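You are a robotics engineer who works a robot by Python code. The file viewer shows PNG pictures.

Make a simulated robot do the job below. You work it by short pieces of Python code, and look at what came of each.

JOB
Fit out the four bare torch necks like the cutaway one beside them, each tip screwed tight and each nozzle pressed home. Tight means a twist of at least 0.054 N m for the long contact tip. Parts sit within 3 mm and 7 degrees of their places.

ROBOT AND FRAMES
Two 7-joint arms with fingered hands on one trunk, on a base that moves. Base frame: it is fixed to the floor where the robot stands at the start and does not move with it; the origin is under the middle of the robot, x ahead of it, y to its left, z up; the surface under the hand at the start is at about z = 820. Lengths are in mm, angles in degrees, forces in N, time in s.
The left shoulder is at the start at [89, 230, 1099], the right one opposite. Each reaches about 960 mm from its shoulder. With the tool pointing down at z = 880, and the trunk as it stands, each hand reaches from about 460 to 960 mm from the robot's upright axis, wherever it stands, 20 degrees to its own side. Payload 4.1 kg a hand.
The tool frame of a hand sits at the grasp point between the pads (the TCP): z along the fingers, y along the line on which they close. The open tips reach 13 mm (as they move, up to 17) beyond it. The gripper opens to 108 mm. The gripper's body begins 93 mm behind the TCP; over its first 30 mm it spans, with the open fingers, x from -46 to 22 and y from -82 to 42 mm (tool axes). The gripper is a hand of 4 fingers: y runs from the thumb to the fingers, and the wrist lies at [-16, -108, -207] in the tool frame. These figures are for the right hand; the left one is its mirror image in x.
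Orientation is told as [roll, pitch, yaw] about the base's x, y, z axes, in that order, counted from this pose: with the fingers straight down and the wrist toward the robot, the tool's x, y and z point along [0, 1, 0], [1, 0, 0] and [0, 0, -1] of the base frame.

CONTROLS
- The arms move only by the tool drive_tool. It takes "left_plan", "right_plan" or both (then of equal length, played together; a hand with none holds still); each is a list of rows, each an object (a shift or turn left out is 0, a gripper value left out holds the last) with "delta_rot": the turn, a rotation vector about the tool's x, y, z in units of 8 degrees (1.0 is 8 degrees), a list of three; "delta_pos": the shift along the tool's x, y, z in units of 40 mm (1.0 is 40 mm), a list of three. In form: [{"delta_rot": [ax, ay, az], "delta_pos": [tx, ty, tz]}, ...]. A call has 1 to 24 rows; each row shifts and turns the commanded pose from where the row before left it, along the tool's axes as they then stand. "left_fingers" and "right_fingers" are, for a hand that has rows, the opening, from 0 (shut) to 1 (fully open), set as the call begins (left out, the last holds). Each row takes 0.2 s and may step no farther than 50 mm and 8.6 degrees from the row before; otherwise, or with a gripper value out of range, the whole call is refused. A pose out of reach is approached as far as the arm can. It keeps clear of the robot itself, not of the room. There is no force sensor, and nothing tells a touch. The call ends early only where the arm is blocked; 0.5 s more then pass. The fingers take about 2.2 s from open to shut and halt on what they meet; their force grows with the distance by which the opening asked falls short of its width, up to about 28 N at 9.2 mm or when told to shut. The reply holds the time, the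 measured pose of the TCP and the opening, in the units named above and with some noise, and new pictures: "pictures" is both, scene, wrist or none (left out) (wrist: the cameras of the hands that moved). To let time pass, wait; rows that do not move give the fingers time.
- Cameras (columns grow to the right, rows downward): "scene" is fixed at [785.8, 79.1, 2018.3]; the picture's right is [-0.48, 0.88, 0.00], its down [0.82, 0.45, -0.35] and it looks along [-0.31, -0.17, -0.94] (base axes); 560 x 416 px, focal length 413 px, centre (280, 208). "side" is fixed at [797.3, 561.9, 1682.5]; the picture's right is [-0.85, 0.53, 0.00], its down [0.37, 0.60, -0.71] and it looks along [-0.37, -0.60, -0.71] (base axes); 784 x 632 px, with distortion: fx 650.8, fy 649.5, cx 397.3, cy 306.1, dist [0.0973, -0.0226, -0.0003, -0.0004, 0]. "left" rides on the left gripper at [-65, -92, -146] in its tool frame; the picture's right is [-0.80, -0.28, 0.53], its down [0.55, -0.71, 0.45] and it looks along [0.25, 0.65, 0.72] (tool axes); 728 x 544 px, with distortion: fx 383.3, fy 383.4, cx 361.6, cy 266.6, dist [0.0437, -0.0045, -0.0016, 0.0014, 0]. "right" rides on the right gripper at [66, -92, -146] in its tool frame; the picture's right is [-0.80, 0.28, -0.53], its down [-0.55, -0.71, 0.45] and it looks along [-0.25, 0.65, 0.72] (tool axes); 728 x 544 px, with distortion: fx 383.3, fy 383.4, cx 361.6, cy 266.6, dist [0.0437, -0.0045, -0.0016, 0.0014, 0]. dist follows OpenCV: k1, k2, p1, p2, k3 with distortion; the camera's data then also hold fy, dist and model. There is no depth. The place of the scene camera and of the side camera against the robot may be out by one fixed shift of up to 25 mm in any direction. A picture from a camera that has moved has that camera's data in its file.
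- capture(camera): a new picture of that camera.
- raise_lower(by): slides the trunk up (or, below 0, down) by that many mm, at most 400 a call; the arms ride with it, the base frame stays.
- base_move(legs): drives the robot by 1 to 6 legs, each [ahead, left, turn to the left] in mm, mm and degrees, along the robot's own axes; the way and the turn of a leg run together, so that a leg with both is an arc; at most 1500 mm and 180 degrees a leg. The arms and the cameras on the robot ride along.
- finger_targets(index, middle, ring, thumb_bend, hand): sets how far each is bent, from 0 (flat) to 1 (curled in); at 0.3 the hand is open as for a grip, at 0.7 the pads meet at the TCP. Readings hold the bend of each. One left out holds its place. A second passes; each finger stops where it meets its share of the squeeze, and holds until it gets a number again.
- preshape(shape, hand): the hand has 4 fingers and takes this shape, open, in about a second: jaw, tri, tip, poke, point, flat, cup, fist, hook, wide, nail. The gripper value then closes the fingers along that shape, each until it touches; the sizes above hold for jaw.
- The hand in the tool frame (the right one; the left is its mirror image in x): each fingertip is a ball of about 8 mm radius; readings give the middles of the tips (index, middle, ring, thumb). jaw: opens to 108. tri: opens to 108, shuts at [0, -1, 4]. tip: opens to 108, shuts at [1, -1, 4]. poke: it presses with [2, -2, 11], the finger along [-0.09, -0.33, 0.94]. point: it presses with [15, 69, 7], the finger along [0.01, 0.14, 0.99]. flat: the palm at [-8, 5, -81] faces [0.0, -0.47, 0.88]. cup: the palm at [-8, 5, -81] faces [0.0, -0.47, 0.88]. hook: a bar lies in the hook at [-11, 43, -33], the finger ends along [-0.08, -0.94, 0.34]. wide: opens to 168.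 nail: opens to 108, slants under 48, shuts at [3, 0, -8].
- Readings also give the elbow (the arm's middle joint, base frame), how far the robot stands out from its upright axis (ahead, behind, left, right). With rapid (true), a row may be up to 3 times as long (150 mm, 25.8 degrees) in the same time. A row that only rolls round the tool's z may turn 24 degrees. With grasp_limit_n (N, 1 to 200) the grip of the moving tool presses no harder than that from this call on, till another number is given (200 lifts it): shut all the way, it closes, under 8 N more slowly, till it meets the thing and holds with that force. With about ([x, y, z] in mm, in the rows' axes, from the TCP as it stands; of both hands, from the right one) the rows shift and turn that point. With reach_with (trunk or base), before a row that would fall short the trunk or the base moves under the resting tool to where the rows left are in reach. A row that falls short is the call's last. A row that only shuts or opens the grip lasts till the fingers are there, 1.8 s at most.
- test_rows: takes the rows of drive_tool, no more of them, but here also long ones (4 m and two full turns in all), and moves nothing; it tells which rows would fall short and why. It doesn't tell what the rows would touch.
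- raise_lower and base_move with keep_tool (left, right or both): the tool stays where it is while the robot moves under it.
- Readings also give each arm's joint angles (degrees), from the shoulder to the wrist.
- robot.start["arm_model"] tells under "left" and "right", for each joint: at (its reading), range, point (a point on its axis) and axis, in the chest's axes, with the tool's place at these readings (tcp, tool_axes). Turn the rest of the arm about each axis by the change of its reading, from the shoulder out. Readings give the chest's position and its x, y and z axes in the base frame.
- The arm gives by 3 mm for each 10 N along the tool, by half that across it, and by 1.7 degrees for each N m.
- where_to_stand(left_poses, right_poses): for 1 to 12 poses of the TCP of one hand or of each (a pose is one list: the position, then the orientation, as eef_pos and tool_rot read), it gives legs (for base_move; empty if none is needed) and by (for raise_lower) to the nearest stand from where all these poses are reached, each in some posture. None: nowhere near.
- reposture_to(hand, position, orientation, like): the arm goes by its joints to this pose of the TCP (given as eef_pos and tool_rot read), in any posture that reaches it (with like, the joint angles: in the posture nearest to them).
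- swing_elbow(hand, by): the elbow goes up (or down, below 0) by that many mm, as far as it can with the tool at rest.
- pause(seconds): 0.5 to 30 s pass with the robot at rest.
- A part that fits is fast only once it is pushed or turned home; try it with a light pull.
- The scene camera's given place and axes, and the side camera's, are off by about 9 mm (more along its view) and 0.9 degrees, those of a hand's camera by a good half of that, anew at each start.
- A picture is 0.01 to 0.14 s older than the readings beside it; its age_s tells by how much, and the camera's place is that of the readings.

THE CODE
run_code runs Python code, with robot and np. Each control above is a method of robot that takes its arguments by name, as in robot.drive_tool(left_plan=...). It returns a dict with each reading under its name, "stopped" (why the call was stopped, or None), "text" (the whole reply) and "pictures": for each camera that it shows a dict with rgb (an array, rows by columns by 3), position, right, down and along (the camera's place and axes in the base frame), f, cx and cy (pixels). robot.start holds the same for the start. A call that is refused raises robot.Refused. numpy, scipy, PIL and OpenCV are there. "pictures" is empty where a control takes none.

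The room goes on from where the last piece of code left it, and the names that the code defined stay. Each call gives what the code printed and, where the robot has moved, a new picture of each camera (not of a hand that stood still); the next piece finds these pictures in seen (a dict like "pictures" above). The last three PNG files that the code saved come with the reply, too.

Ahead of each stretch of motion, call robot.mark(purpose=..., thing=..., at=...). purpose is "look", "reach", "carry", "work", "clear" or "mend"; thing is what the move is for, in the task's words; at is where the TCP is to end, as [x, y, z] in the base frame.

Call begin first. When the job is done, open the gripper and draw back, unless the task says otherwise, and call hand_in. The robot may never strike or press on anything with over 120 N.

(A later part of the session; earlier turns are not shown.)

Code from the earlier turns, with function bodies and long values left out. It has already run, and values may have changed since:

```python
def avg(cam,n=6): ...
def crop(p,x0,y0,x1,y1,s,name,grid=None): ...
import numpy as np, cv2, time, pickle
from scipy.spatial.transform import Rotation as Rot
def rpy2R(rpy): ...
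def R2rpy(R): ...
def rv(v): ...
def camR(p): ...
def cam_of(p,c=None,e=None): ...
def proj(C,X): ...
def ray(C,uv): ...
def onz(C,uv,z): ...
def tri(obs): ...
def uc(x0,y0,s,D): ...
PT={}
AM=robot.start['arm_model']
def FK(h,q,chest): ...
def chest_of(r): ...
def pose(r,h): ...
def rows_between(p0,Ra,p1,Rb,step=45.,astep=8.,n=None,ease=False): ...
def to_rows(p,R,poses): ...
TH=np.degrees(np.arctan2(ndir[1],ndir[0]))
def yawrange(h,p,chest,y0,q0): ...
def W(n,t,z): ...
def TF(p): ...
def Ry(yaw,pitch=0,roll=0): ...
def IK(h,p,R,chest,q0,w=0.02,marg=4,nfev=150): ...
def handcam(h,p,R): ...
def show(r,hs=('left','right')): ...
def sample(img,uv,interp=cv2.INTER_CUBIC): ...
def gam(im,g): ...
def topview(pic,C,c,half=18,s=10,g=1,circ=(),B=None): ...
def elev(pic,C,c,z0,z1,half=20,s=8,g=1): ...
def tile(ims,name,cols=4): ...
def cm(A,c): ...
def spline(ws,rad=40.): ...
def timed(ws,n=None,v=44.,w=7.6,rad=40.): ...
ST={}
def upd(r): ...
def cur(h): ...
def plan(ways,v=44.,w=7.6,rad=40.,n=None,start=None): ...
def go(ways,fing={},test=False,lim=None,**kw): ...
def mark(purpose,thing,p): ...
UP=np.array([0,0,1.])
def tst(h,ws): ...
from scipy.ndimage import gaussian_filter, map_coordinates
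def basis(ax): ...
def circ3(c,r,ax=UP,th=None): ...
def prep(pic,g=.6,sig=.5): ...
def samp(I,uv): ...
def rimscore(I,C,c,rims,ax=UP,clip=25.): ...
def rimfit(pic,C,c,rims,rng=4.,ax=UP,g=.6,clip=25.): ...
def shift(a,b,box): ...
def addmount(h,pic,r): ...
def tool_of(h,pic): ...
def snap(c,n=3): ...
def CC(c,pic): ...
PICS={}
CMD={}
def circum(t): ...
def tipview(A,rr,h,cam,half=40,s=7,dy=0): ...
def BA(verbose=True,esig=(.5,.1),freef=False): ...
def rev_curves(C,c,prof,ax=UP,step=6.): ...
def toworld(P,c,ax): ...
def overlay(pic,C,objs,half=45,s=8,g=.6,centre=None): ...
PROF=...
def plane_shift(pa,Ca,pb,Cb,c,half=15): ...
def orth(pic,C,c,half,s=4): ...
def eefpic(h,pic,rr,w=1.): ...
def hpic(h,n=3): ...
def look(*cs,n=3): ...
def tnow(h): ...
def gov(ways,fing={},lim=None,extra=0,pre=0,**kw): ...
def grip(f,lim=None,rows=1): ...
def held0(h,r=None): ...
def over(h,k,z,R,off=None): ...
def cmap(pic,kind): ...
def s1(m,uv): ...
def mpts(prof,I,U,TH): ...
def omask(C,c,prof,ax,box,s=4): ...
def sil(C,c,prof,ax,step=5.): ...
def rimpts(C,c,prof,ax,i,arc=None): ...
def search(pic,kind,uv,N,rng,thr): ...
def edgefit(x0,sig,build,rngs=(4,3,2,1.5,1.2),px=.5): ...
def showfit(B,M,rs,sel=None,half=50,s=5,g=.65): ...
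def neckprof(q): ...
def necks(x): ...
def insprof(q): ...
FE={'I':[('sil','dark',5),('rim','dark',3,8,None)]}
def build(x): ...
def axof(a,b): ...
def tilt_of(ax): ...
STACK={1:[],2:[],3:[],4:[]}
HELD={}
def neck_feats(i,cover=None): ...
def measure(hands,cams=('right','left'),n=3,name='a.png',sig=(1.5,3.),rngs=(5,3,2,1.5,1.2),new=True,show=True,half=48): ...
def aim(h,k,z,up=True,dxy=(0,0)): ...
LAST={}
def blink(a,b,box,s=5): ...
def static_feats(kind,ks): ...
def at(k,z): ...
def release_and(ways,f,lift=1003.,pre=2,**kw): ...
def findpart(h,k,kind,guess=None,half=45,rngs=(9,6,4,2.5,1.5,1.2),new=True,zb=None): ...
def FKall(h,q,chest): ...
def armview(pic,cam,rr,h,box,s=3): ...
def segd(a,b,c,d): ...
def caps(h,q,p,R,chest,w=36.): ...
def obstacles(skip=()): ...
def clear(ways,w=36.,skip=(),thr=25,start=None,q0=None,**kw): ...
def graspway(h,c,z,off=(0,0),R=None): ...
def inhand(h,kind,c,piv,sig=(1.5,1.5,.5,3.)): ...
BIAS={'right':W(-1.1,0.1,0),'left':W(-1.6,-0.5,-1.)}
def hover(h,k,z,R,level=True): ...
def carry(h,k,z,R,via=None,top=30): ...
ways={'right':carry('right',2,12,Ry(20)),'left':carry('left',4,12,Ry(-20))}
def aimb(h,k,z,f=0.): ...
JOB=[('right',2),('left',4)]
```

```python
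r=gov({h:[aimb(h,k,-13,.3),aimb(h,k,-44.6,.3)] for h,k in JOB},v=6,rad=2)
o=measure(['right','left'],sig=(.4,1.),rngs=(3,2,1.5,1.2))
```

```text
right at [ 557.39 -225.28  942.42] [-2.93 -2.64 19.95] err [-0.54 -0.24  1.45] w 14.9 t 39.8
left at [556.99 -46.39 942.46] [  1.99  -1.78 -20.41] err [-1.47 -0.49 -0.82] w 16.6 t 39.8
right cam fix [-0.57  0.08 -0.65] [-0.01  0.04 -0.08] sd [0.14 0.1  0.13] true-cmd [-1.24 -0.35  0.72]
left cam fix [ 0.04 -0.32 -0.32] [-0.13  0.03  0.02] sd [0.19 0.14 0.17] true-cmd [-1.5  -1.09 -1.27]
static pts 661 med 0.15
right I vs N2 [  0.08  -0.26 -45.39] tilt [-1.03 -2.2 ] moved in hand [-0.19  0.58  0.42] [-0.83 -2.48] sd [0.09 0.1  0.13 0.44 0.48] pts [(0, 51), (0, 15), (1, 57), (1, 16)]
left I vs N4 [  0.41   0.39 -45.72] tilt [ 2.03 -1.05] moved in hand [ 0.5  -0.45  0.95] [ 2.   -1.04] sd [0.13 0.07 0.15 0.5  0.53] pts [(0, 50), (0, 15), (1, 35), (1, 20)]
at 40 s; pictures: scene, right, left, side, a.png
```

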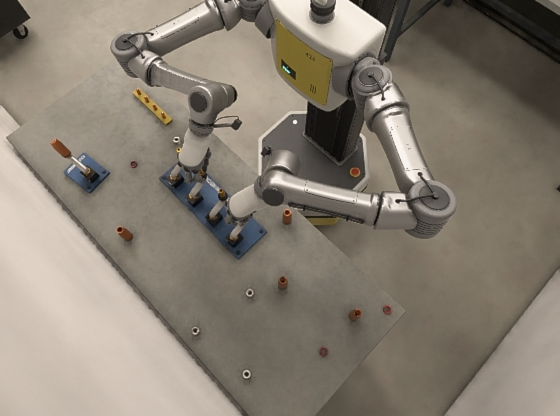

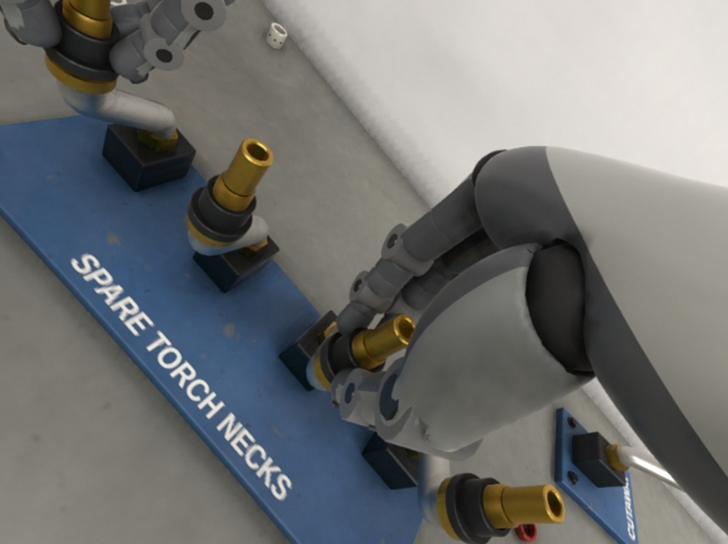

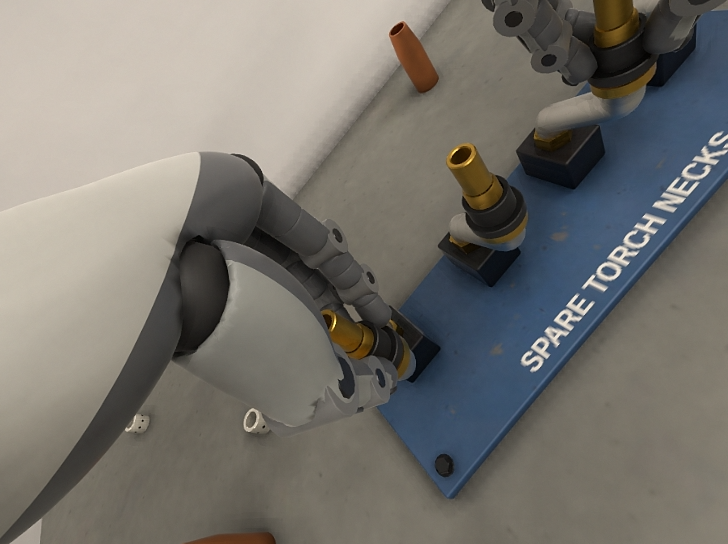

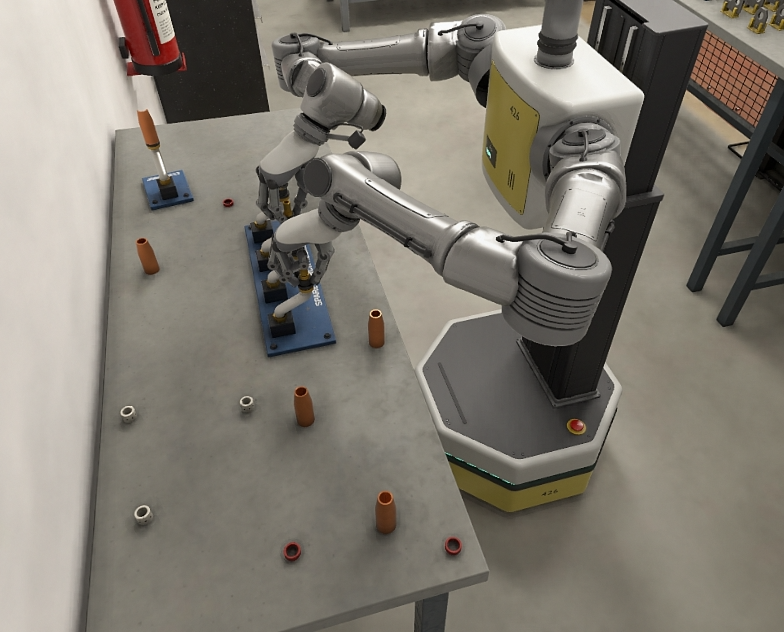

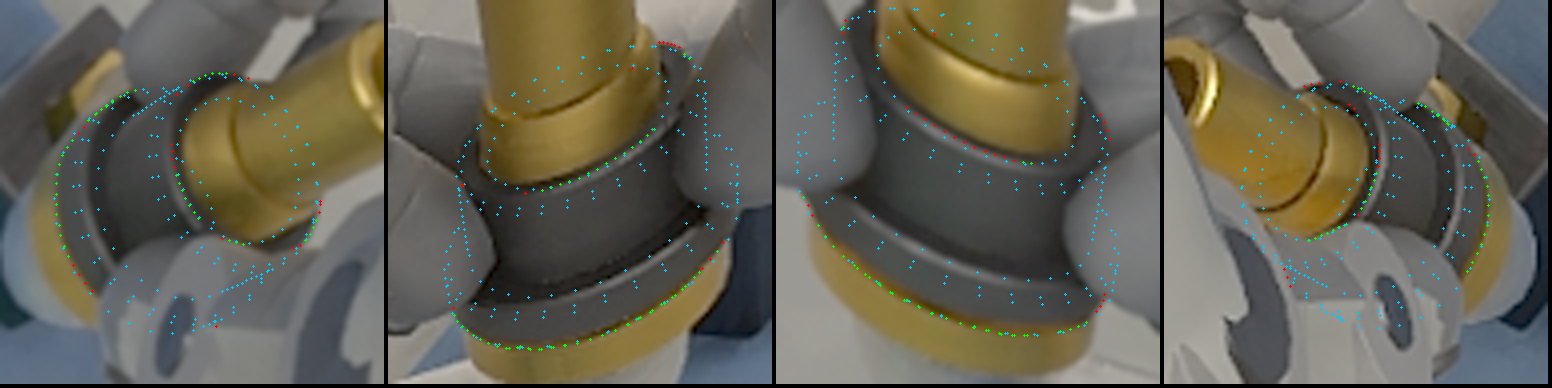

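```python
STACK[2].append(('I',-UP*45.5,UP)); STACK[4].append(('I',-UP*45.5,UP))
def Rp(yaw,pitch=0,roll=0): return rpy2R([roll,pitch,yaw+TH])
def fetch(h,k,z,R,lift=1003.,side=70):
    p,R0_=CMD[h]; g=at(k,z); d=(g-p)*[1,1,0]; L=np.linalg.norm(d); d/=L
    top=np.r_[p[:2],lift+18]
    return [(top,R0_),(top+d*min(side,L*.6),Rot.from_matrix([R0_,R]).mean([.7,.3]).as_matrix()),(g+UP*55,R),(g,R)]
ways={'right':fetch('right','R2',870,Rp(10,-3)),'left':fetch('left','R3',870,Rp(30,-3))}
qe=clear(ways,v=42,rad=30,skip=('N2','N4'))
print(robot.test_rows(**plan(ways,start=CMD,v=42,rad=30))['text'].split('\n')[0])
st={h:ways[h][-1] for h in ways}
clear({h:[(ways[h][-1][0]-UP*38,ways[h][-1][1])] for h in ways},start=st,q0=qe)
for yaw in (-10,0,15,30):
    st={'right':(at('R1',870),Rp(yaw,-3)),'left':(at('R4',870),Rp(yaw+45,-3))}
    clear({h:[(st[h][0]-UP*38,st[h][1])] for h in ways},start=st,q0=qe)
    print(tst('right',[(at('R1',1020),st['right'][1]),(at('R1',832),st['right'][1])]),tst('left',[(at('R4',1020),st['left'][1]),(at('R4',832),st['left'][1])]))
```

```text
15 rows; end q {'right': [55.0, 62.0, -53.0, 121.0, 47.0, -74.0, 60.0], 'left': [68.0, 91.0, -76.0, 79.0, -104.0, 49.0, -136.0]} near: {}
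every row is in reach
1 rows; end q {'right': [51.0, 60.0, -54.0, 119.0, 42.0, -71.0, 61.0], 'left': [65.0, 89.0, -77.0, 79.0, -107.0, 45.0, -133.0]} near: {}
1 rows; end q {'right': [65.0, 42.0, -74.0, 143.0, 40.0, -114.0, 113.0], 'left': [60.0, 118.0, -87.0, 105.0, -110.0, 33.0, -123.0]} near: {('right', 'IK', ''): (np.float64(-21.61710928493559), 0), ('right', 'idx1', 'S1'): (23, 0)}
right hand would fall short: row 1, 2 (row 1: joint 4, 6 at its end (1 is at the shoulder); short by 41.0 mm and 7.0 degrees; another posture of the arm reaches the last pose; with reach_with the robot looks for a place from which the rows are in reach) every row is in reach
1 rows; end q {'right': [49.0, 38.0, -60.0, 143.0, 29.0, -114.0, 88.0], 'left': [61.0, 116.0, -85.0, 107.0, -117.0, 43.0, -108.0]} near: {('right', 'IK', ''): (np.float64(-21.847587775963454), 0), ('right', 'upper', 'table'): (20, 0), ('right', 'elbow', 'table'): (-14, 0), ('right', 'e5', 'table'): (23, 0), ('right', 'idx1', 'S1'): (23, 0)}
right hand would fall short: row 1, 2 (row 1: joint 4, 6 at its end (1 is at the shoulder); short by 46.0 mm and 6.0 degrees; another posture of the arm reaches the last pose; with reach_with the robot looks for a place from which the rows are in reach) every row is in reach
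1 rows; end q {'right': [30.0, 23.0, -40.0, 143.0, 16.0, -114.0, 49.0], 'left': [62.0, 113.0, -82.0, 108.0, -120.0, 57.0, -92.0]} near: {('right', 'IK', ''): (np.float64(-15.91208277583039), 0), ('right', 'upper', 'table'): (-100, 0), ('right', 'elbow', 'table'): (-124, 0), ('right', 'e5', 'table'): (-97, 0), ('right', 'fore', 'table'): (-20, 0), ('right', 'mid1', 'S1'): (23, 0)}
right hand would fall short: row 1, 2 (row 1: joint 4, 6 at its end (1 is at the shoulder); short by 45.0 mm and 1.0 degrees; another posture of the arm reaches the last pose; with reach_with the robot looks for a place from which the rows are in reach) every row is in reach
1 rows; end q {'right': [26.0, 15.0, -29.0, 143.0, 22.0, -114.0, 27.0], 'left': [62.0, 109.0, -80.0, 106.0, -120.0, 70.0, -80.0]} near: {('right', 'IK', ''): (np.float64(-11.012866472262951), 0), ('right', 'upper', 'table'): (-126, 0), ('right', 'elbow', 'table'): (-145, 0), ('right', 'e5', 'table'): (-123, 0), ('right', 'fore', 'table'): (-32, 0), ('right', 'mid1', 'S1'): (21, 0)}
right hand would fall short: row 1, 2 (row 1: joint 3, 4 at its end (1 is at the shoulder); short by 22.0 mm and 1.0 degrees; another posture of the arm reaches the last pose; with reach_with the robot looks for a place from which the rows are in reach) every row is in reach
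at 40 s; pictures: scene, side
```

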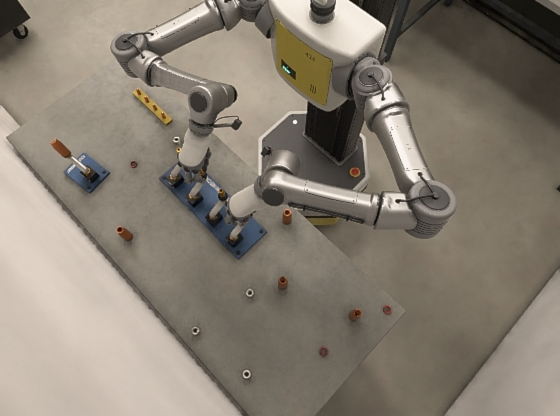

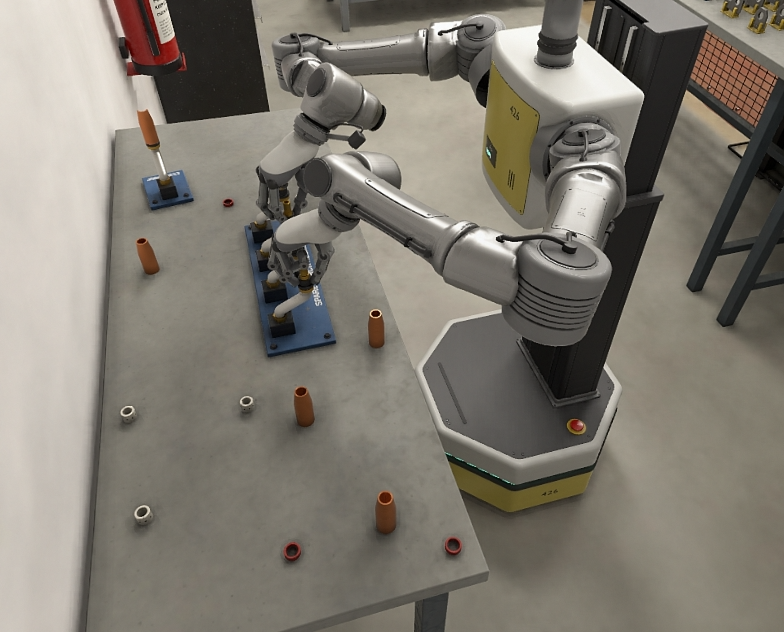

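```python
ch=chest_of(ST['r']); rgs=np.array(AM['right']['range'])
def scan(h,k,z,yaws,dzs,pitch=-3,roll=0):
    for dz in dzs:
        c=(ch[0]+UP*dz,ch[1]); out=[]
        for yaw in yaws:
            q0=[65,55,-55,120,50,-75,60] if h=='right' else [75,75,-70,95,-108,60,-130]
            R=Rp(yaw,pitch,roll); q,e=IK(h,at(k,z)+W(-5,0,3),R,c,q0,w=.02,marg=1,nfev=60); m=np.minimum(q-rgs[:,0],rgs[:,1]-q)
            out.append('%d:%s'%(yaw,'X%.0f'%e if e>1.5 else 'j%d+%.0f'%(m.argmin()+1,m.min())))
        print(h,k,'dz',dz,' '.join(out))
for k,z in [('R1',832),('D1',835),('T1',855),('T4',855)]: scan('right',k,z,[-40,-20,0,20,40,60],[0,80,140])
for k,z in [('D3',835),('D4',835)]: scan('left',k,z,[0,20,40,60],[0,80,140],pitch=-10)
for k,z in [('Z2',880),('Z4',880),('N2',990)]: scan('left',k,z,[-20,0,20,40],[0,80,140])
```

```text
right R1 dz 0 -40:X2 -20:X19 0:X24 20:X16 40:X9 60:j4+1
right R1 dz 80 -40:j6+1 -20:j6+1 0:j4+2 20:j4+1 40:j4+2 60:j4+5
right R1 dz 140 -40:j6+1 -20:j6+1 0:j4+9 20:j4+8 40:j4+9 60:j4+11
right D1 dz 0 -40:X6 -20:X14 0:X8 20:X2 40:j4+1 60:j4+6
right D1 dz 80 -40:j6+1 -20:j4+4 0:j4+3 20:j4+4 40:j4+6 60:j4+10
right D1 dz 140 -40:j6+1 -20:j4+11 0:j4+10 20:j4+10 40:j4+12 60:j4+15
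right T1 dz 0 -40:X36 -20:X38 0:X31 20:X20 40:X2 60:j4+6
right T1 dz 80 -40:X13 -20:j4+1 0:j4+1 20:j4+1 40:j4+4 60:j4+8
right T1 dz 140 -40:j6+4 -20:j4+3 0:j4+4 20:j4+6 40:j4+10 60:j4+12
right T4 dz 0 -40:X7 -20:X2 0:j4+2 20:j4+5 40:j4+11 60:j4+21
right T4 dz 80 -40:j4+2 -20:j4+3 0:j4+8 20:j4+12 40:j4+13 60:j4+23
right T4 dz 140 -40:j4+8 -20:j4+9 0:j4+13 20:j4+17 40:j4+19 60:j4+26
left D3 dz 0 0:j7+17 20:j5+38 40:j5+33 60:j5+33
left D3 dz 80 0:j7+17 20:j5+34 40:j5+29 60:j4+27
left D3 dz 140 0:j7+15 20:j5+31 40:j5+26 60:j4+13
left D4 dz 0 0:X19 20:j7+26 40:j5+39 60:j5+35
left D4 dz 80 0:X20 20:j7+27 40:j5+35 60:j4+32
left D4 dz 140 0:X24 20:j7+25 40:j5+34 60:j4+22
left Z2 dz 0 -20:j4+7 0:j4+2 20:j4+1 40:j4+5
left Z2 dz 80 -20:j4+7 0:j4+2 20:j4+2 40:j4+6
left Z2 dz 140 -20:j4+9 0:j4+5 20:j4+4 40:j6+8
left Z4 dz 0 -20:X65 0:X20 20:j7+27 40:j2+39
left Z4 dz 80 -20:X55 0:X15 20:j7+38 40:j4+40
left Z4 dz 140 -20:X12 0:X12 20:j2+46 40:j5+34
left N2 dz 0 -20:j4+32 0:j6+25 20:j6+14 40:j6+5
left N2 dz 80 -20:j4+29 0:j6+25 20:j6+13 40:j6+5
left N2 dz 140 -20:j4+28 0:j6+25 20:j6+13 40:j6+5
at 40 s; pictures: none, as the robot has not moved
```

```python
mark('clear','black insulators',CMD['right'][0]+UP*130)
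grip({'left':.33,'right':.33})
z0={h:cur(h)[0] for h in CMD}; c0=np.array(ST['r']['chest position'])
r=upd(robot.raise_lower(by=130)); print(r['stopped'],np.array(r['chest position'])-c0,{h:TF(cur(h)[0]-z0[h]) for h in CMD})
for h in CMD: CMD[h]=(CMD[h][0]+UP*130,CMD[h][1]); print(h,TF(tnow(h)[0]-CMD[h][0]))
ways={'right':[(at('R2',960)+W(-10,30,0),Rp(10,-3)),(at('R2',910),Rp(10,-3)),(at('R2',868),Rp(10,-3))],'left':[(at('R3',960)+W(-10,-50,0),Rp(28,-3)),(at('R3',910),Rp(30,-3)),(at('R3',868),Rp(30,-3))]}
qe=clear(ways,v=42,rad=30)
print(robot.test_rows(**plan(ways,start=CMD,v=42,rad=30))['text'].split('\n')[0])
```

```text
left w 37.2 tips [[-10.5, 25.8, 4.2], [9.2, 24.3, 3.8], [27.5, -7.9, -59.8], [2.3, -25.5, 3.0]] circum (array([-2.52,  0.55]), np.float64(26.48675689815099)) err [-1.11 -0.37 -1.01] t 41.5 None
right w 33.2 tips [[9.0, 24.8, 4.5], [-10.5, 24.8, 3.9], [-27.1, -6.7, -59.8], [-2.4, -25.8, 3.4]] circum (array([-0.75,  0.41]), np.float64(26.264330680305882)) err [-0.88 -0.45  1.54] t 41.5 None
None [  1.6   0.9 128.5] {'left': array([  0.81,   1.49, 130.4 ]), 'right': array([ -0.06,   0.92, 127.7 ])}
left [-0.58  0.16 -1.49]
right [-0.89  0.25 -0.34]
14 rows; end q {'right': [47.0, 58.0, -63.0, 114.0, 32.0, -62.0, 65.0], 'left': [58.0, 84.0, -78.0, 76.0, -114.0, 38.0, -126.0]} near: {}
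every row is in reach
at 44 s; pictures: scene, right, left, side
```

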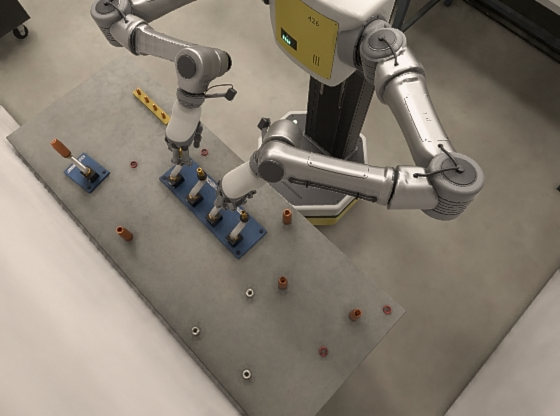

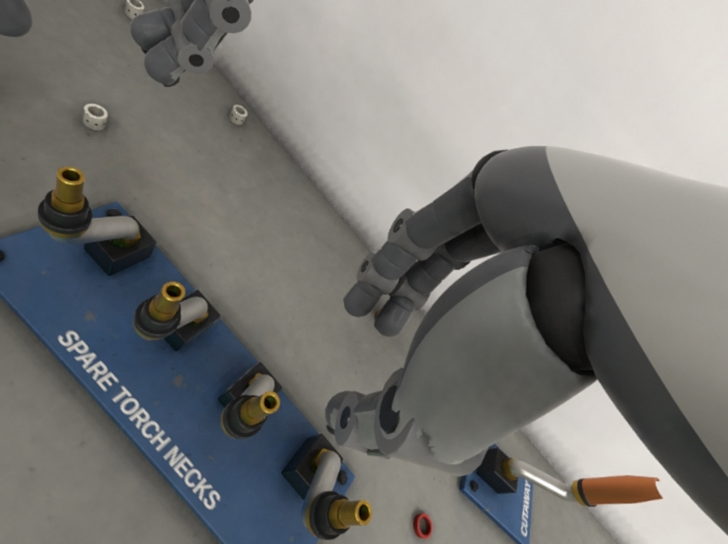

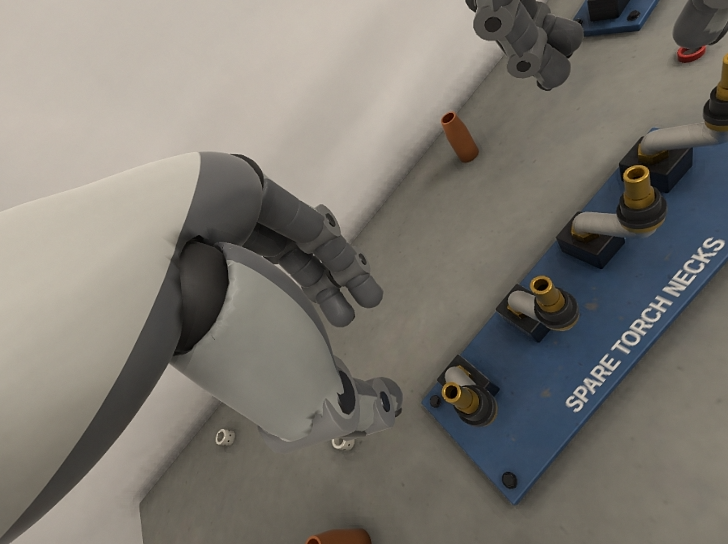

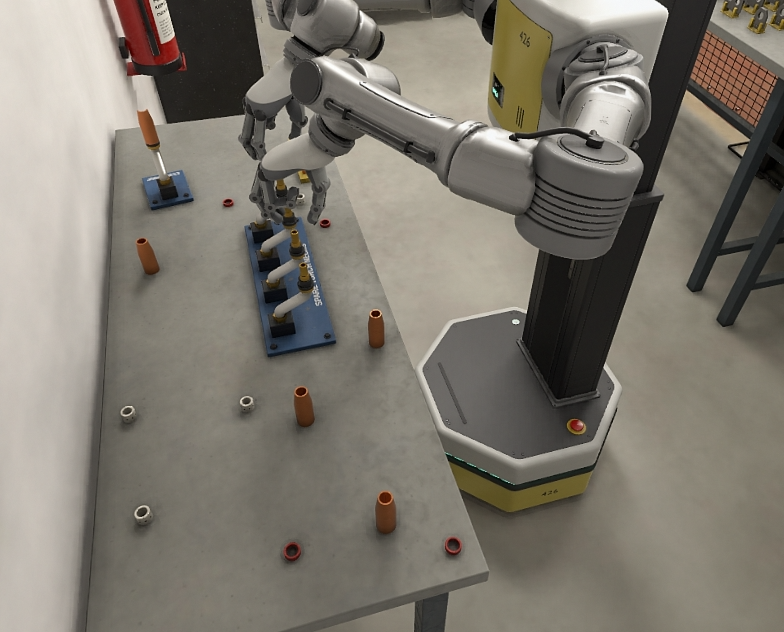

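```python
mark('reach','red rings',at('R2',832))
r=gov(ways,v=42,rad=30,extra=1)
def ringprof(q): return [(q[0],0),(q[1]-.5,0),(q[1],.5),(q[1],q[2]-.5),(q[1]-.5,q[2]),(q[0],q[2])]
PROF['R']=ringprof([8.1,10.8,7]); FE['R']=[('sil','red',6)]
FP={h:findpart(h,k,'R') for h,k in [('right','R2'),('left','R3')]}
tile([v[1] for v in FP.values()]+[gam(crop(PICS[h],*(np.round(proj(CC(h,PICS[h]),FP[h][0])).astype(int)-36),*(np.round(proj(CC(h,PICS[h]),FP[h][0])).astype(int)+36),5,None),.7) for h in FP],'a.png')
```

```text
right at [ 663.45 -462.58  869.61] [ 0.17 -2.97  9.85] err [-2.3  -0.14  1.61] w 33.2 t 47.1
left at [654.87 355.99 866.59] [ 0.18 -3.5  29.69] err [ 1.67  1.25 -1.41] w 37.3 t 47.1
right R2 [ 667.62 -462.74  820.3 ] vs map [ 1.87 -0.3   0.  ] in tool [-1.02  1.52 49.45] pts 80 med 0.19
left R3 [652.14 356.45 820.3 ] vs map [-1.06  1.7   0.  ] in tool [ 1.61 -4.97 46.07] pts 69 med 0.13
at 47 s; pictures: scene, right, left, side, a.png
```

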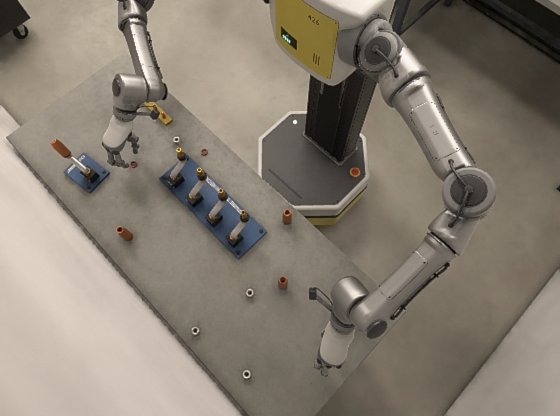

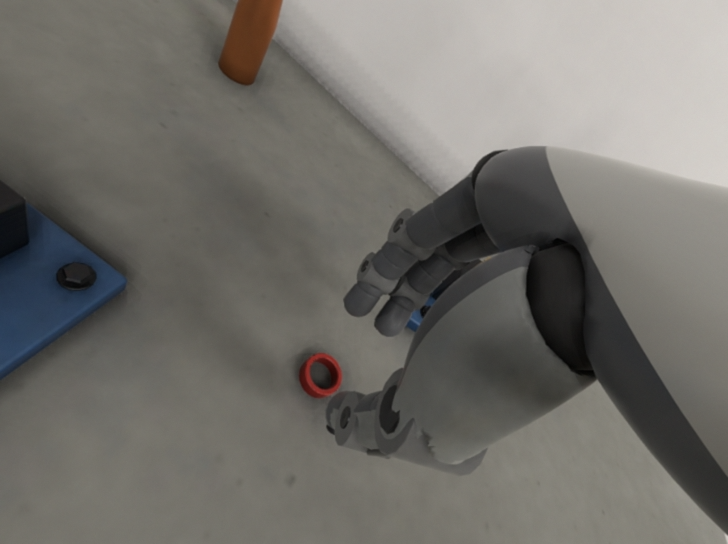

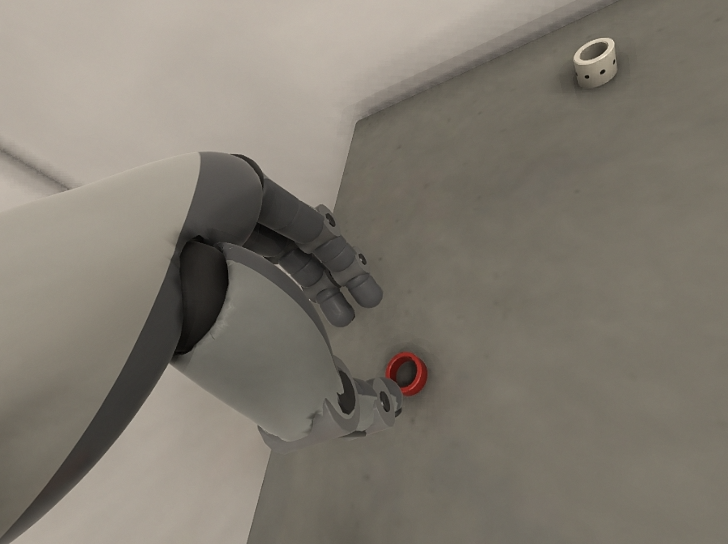

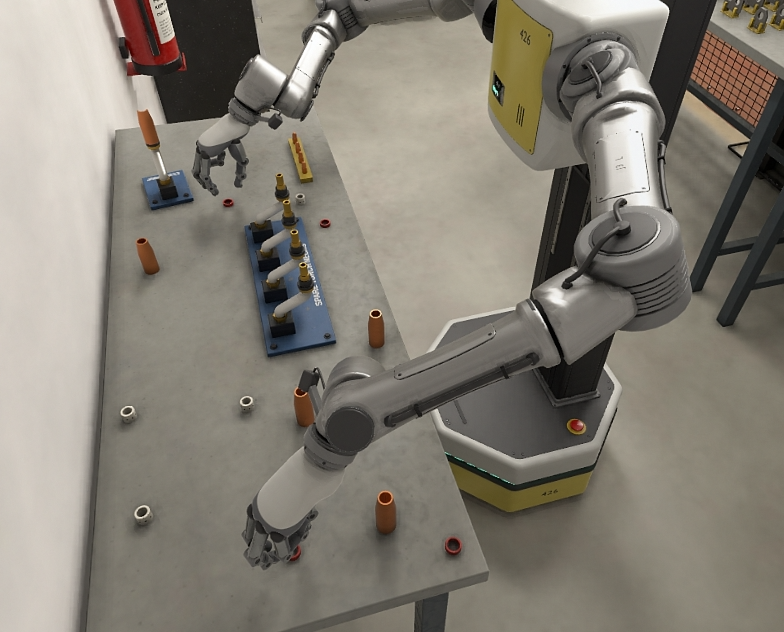

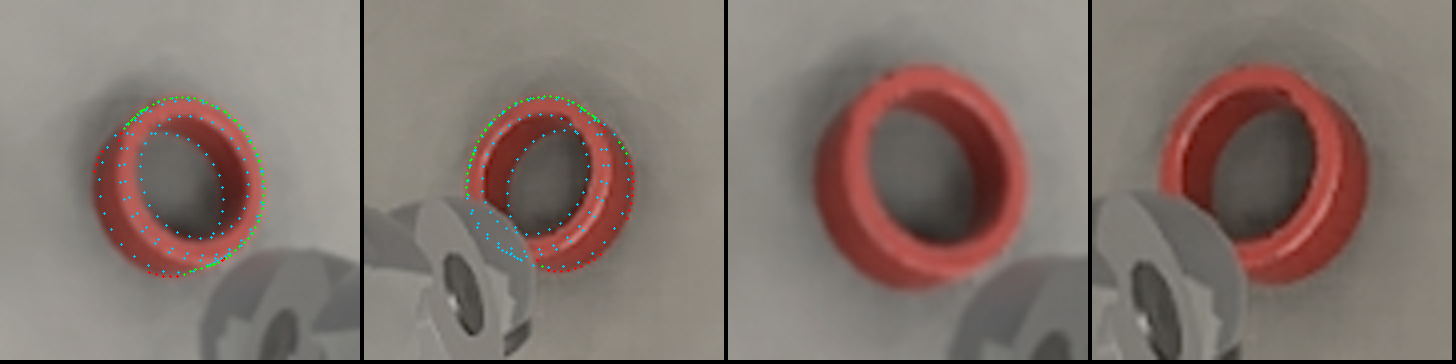

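```python
def cmap(pic,kind):
    key='_m'+kind
    if key not in pic:
        I=pic['rgb'].astype(np.float32); R_,G_,B_=I[...,0],I[...,1],I[...,2]; L=I.mean(2)
        ms={'brass':lambda:(R_+G_)/2-B_,'dark':lambda:-L,'light':lambda:L,'red':lambda:R_-G_,'unred':lambda:G_-R_,'copper':lambda:R_-(G_+B_)/2,
            'cu':lambda:100*(R_-G_)/(R_+G_+20),'notbrass':lambda:B_-(R_+G_)/2}
        pic[key]=gaussian_filter(ms[kind](),.6)
    return pic[key]
FE['R']=[('sil','red',6),('rim','unred',6,5,(0,60)),('rim','unred',6,0,(120,180))]
hs=list(FP)
bd=lambda x:[(PICS[h],CC(h,PICS[h]),FP[h][0]+x[3+3*j:6+3*j],ringprof(x[:3]),UP,FE['R']) for j,h in enumerate(hs)]
x,sd,M,rs=edgefit(np.r_[8.1,10.8,8,np.zeros(6)],[.5,.5,1,2,2,.5,2,2,.5],bd,rngs=(3,2,1.5,1.2)); print(x,sd)
tile(showfit(bd(x),M,rs,half=32,s=7),'a.png'); PROF['R']=ringprof(x[:3])
FP={h:findpart(h,k,'R',new=False) for h,k in [('right','R2'),('left','R3')]}
```

```text
[ 8.56 10.86  8.09 -0.75  0.68  0.17 -0.53 -0.42 -0.21] [0.06 0.06 0.2  0.22 0.19 0.43 0.2  0.21 0.43]
right R2 [ 666.81 -462.35  820.3 ] vs map [1.06 0.1  0.  ] in tool [-0.49  0.79 49.42] pts 129 med 0.08
left R3 [651.67 355.78 820.3 ] vs map [-1.52  1.03  0.  ] in tool [ 1.25 -5.7  46.03] pts 107 med 0.09
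at 47 s; pictures: a.png
```

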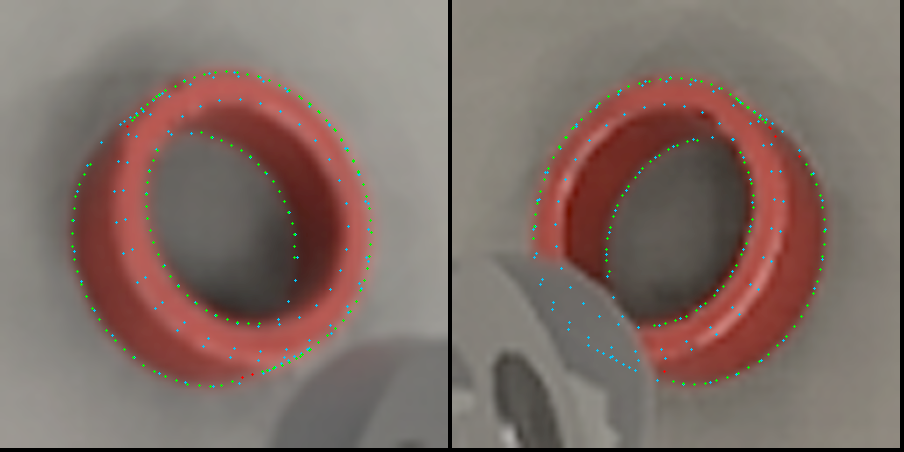

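```python
def graspway(h,c,z,off=(0,0),R=None,f=.7):
    p,Rt=tool_of(h,PICS[h]); R=CMD[h][1] if R is None else R; e=f*(p-CMD[h][0])+(1-f)*BIAS[h]
    zt=z-c[2]
    o=R@np.r_[off,4.]
    return (np.r_[c[:2]-o[:2],z]-e,R)
ways={h:[graspway(h,FP[h][0],831.6,off=(0,-.3))] for h in FP}
ways={h:[(w[0][0]+UP*14,w[0][1]),w[0]] for h,w in ways.items()}
r=gov(ways,v=16,rad=6)
FP={h:findpart(h,k,'R',rngs=(5,3,2,1.5,1.2)) for h,k in [('right','R2'),('left','R3')]}
show(r); tile([v[1] for v in FP.values()],'a.png')
```

```text
right at [ 665.64 -462.26  834.05] [ 0.13 -2.76  9.94] err [-3.19  0.    3.58] w 35.6 t 48.3
left at [654.88 355.67 834.07] [-0.1  -3.38 29.73] err [3.82 0.58 1.18] w 37.7 t 48.3
right R2 [ 665.14 -461.96  820.3 ] vs map [-0.6   0.49  0.  ] in tool [ 0.35 -1.1  13.71] pts 140 med 0.15
left R3 [652.68 355.7  820.3 ] vs map [-0.51  0.96  0.  ] in tool [ 1.14 -2.71 13.63] pts 150 med 0.13
t 48.3 stopped None
left [654.67 355.21 833.6 ] [-0.1  -3.4  29.66] w 37.7 tri q [  54.   80.  -77.   72. -116.   35. -125.] 
   tips [[-10.5, 25.8, 4.2], [9.2, 24.3, 3.8], [27.5, -7.9, -59.8], [2.3, -25.5, 3.0]] bend [0.57, 0.57, 0.95, 0.56]
right [ 665.85 -462.03  834.  ] [ 0.1  -2.8   9.96] w 35.6 tri q [ 44.  56. -64. 110.  28. -59.  64.] 
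   tips [[9.0, 24.8, 4.5], [-10.5, 24.8, 3.9], [-27.1, -6.7, -59.8], [-2.5, -26.7, 4.0]] bend [0.56, 0.57, 0.95, 0.56]
at 48 s; pictures: scene, right, left, side, a.png
```

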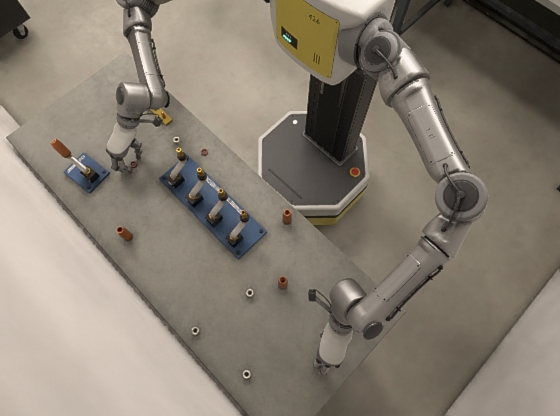

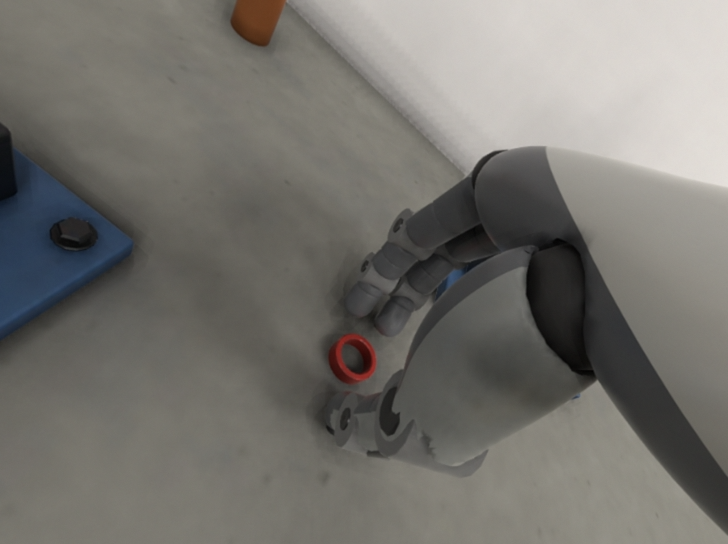

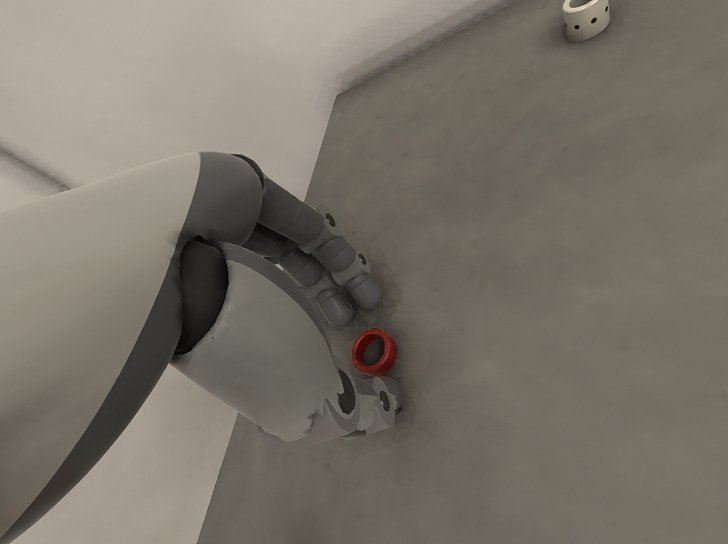

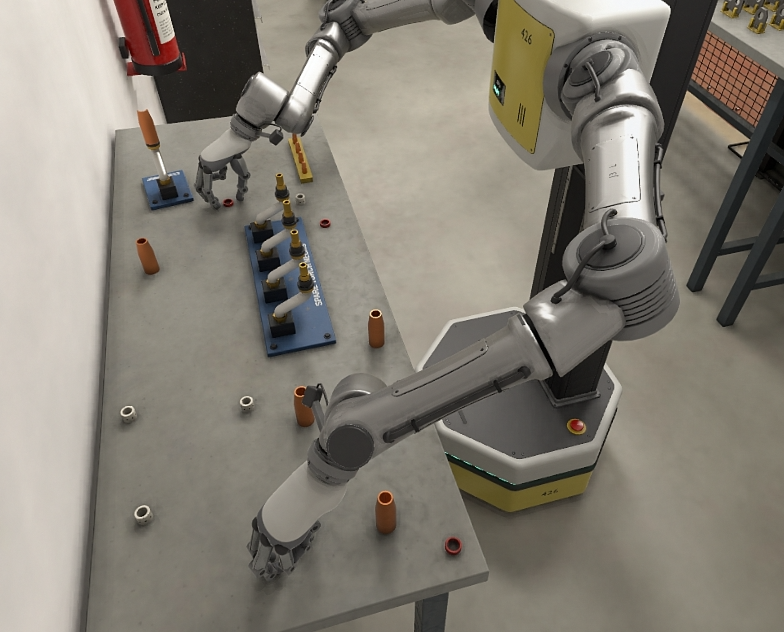

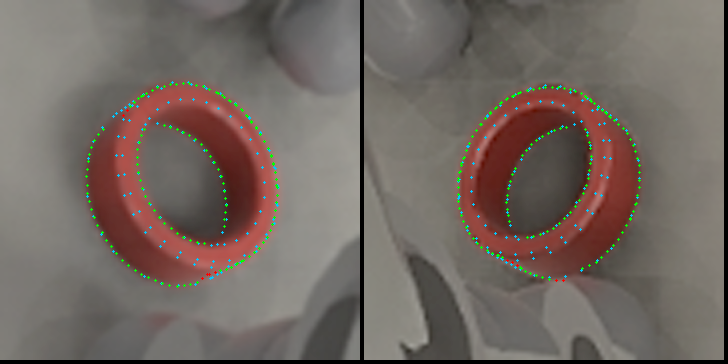

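```python
prev=dict(PICS)
r=gov({'right':[(CMD['right'][0]+W(-.3,0,-2),CMD['right'][1])],'left':[(CMD['left'][0]+W(-2.4,-.2,-2),CMD['left'][1])]},extra=1)
FP={h:findpart(h,k,'R',rngs=(5,3,2,1.5,1.2)) for h,k in [('right','R2'),('left','R3')]}
show(r); tile(blink(prev['right'],PICS['right'],(310,270,420,450),4)+blink(prev['left'],PICS['left'],(305,265,415,445),4),'a.png',3)
```

```text
right at [ 664.55 -462.82  834.28] [ 0.1  -2.65  9.95] err [-3.98 -0.55  5.8 ] w 34.5 t 49.1
left at [653.23 355.42 835.09] [-0.22 -3.29 29.77] err [4.57 0.52 4.2 ] w 34.5 t 49.1
right R2 [ 665.74 -462.29  820.3 ] vs map [-0.01  0.16  0.  ] in tool [ 0.29  0.61 14.02] pts 142 med 0.11
left R3 [652.87 356.66 820.3 ] vs map [-0.32  1.92  0.  ] in tool [ 1.31 -0.54 14.77] pts 149 med 0.14
t 49.1 stopped None
left [653.1  355.58 835.7 ] [-0.2  -3.3  29.76] w 34.5 tri q [  54.   80.  -77.   72. -116.   35. -125.] 
   tips [[-10.5, 25.8, 4.2], [8.7, 25.5, 5.2], [27.5, -7.9, -59.8], [3.2, -24.3, 3.1]] bend [0.57, 0.57, 0.95, 0.58]
right [ 664.62 -462.81  834.6 ] [ 0.1  -2.7   9.96] w 34.5 tri q [ 44.  56. -64. 110.  28. -59.  64.] 
   tips [[9.0, 24.8, 4.5], [-10.5, 24.8, 3.9], [-27.1, -6.7, -59.8], [-1.9, -26.3, 3.0]] bend [0.56, 0.57, 0.95, 0.57]
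at 49 s; pictures: scene, side, a.png
```

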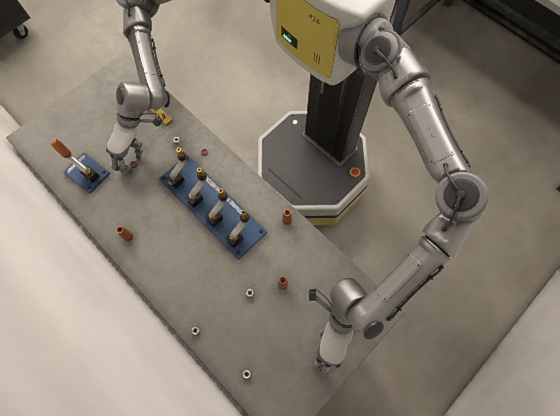

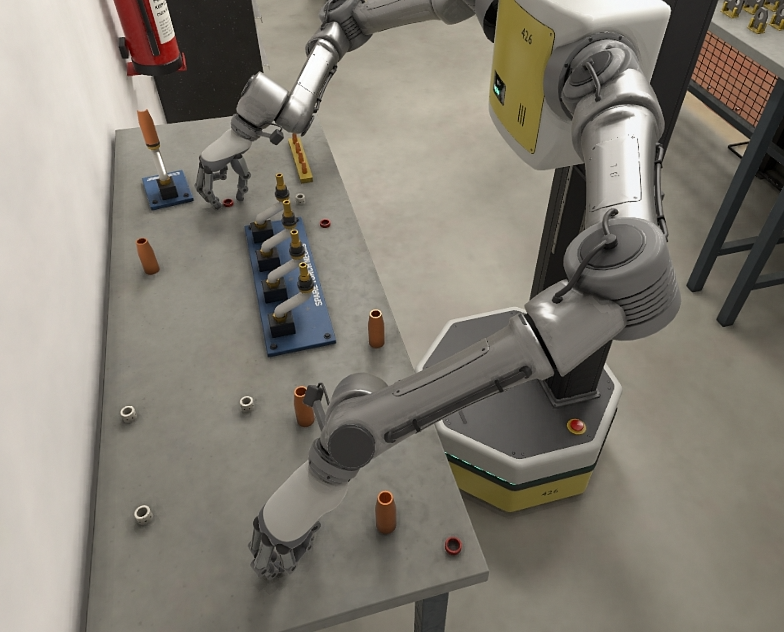

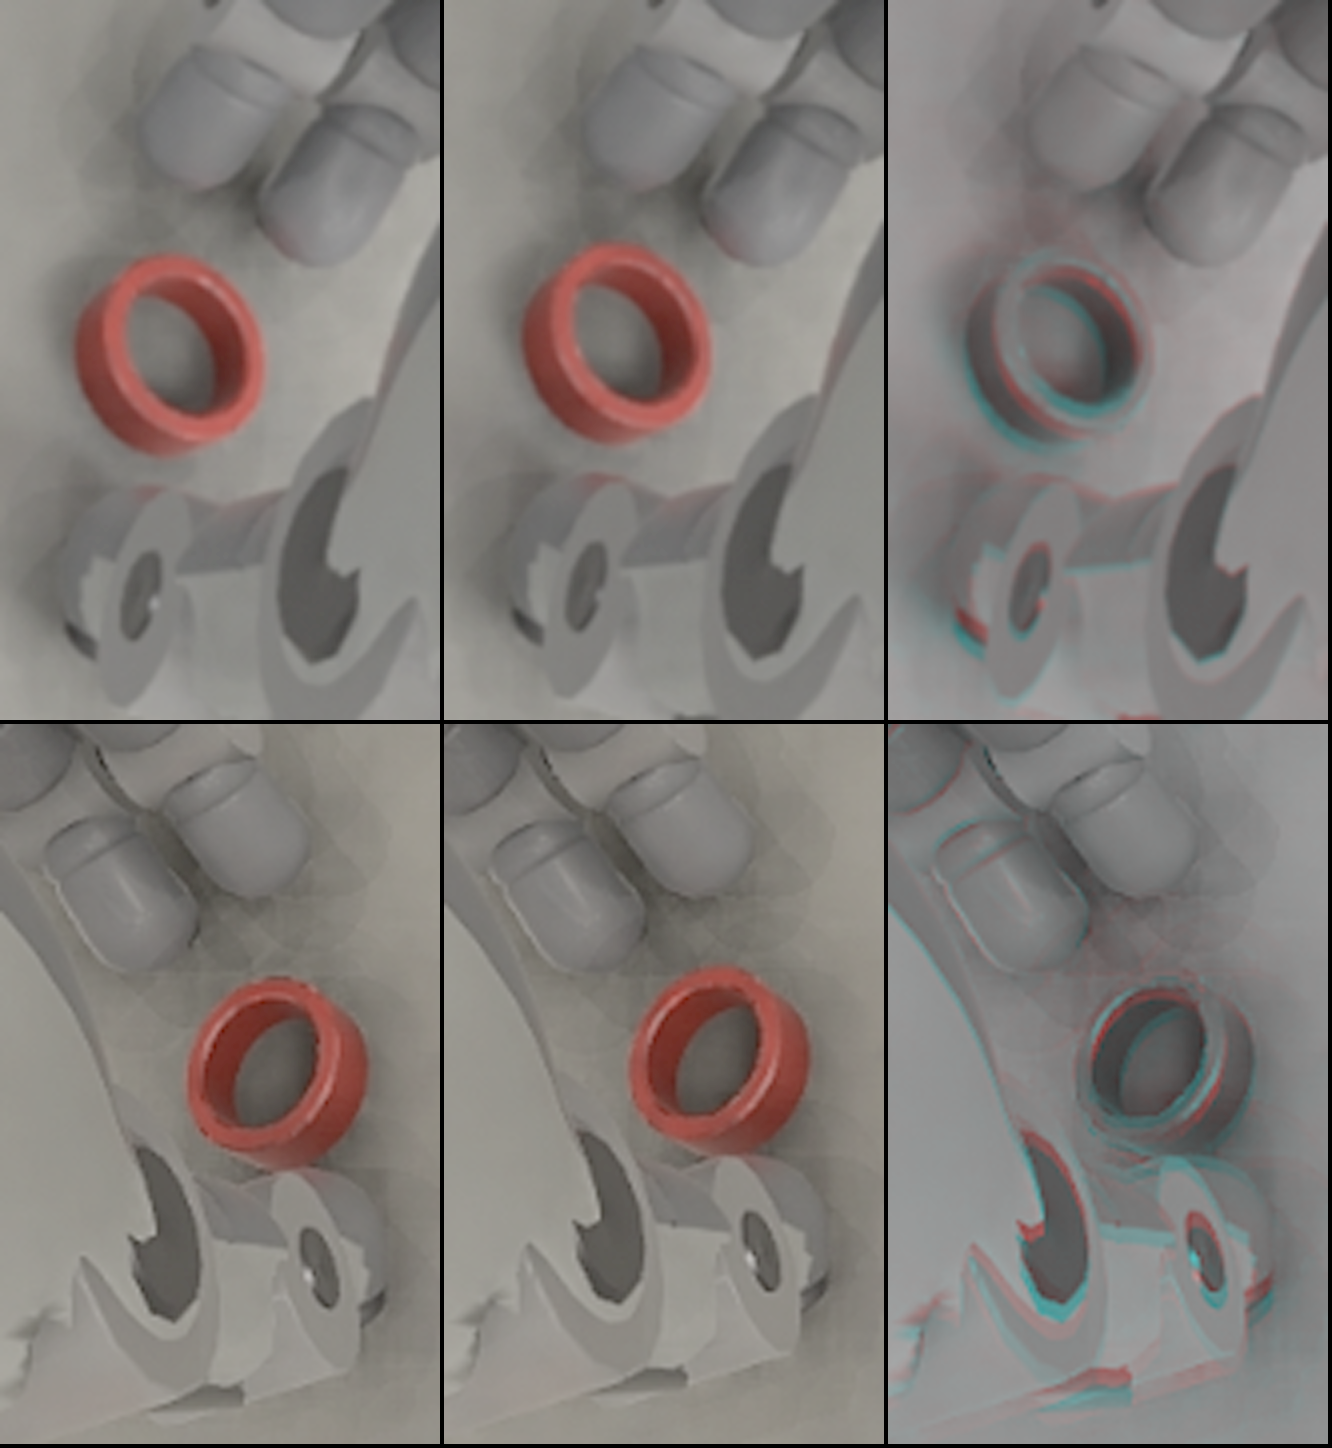

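```python
r=gov({'right':[(W(668.5,-462.1,830.6),Rp(10,0))],'left':[(W(650.6,355.5,833.0),Rp(30,0.3))]})
FP={h:findpart(h,k,'R',rngs=(5,3,2,1.5,1.2)) for h,k in [('right','R2'),('left','R3')]}
if all(np.linalg.norm((tool_of(h,PICS[h])[0]-FP[h][0])[:2])<2.5 for h in FP):
    grip({'left':0,'right':0},lim=5)
    tile([FP[h][1] for h in FP]+[inhand(h,'R',FP[h][0],6.) for h in FP],'a.png')
    prev=dict(PICS); tile([gam(crop(PICS[h],300,280,430,420,5,None),.65) for h in FP],'b.png')
```

```text
right at [ 667.03 -462.9   833.05] [ 0.1   0.   10.03] err [-1.47 -0.8   2.45] w 34.6 t 49.8
left at [653.92 357.24 832.92] [-0.14 -0.01 29.97] err [ 3.32  1.74 -0.08] w 36.8 t 49.8
right R2 [ 666.18 -463.26  820.3 ] vs map [ 0.43 -0.82  0.  ] in tool [-0.24 -0.9  12.75] pts 131 med 0.13
left R3 [651.31 356.34 820.3 ] vs map [-1.89  1.6   0.  ] in tool [ 0.56 -2.71 12.62] pts 142 med 0.13
at 50 s; pictures: scene, left, side
```

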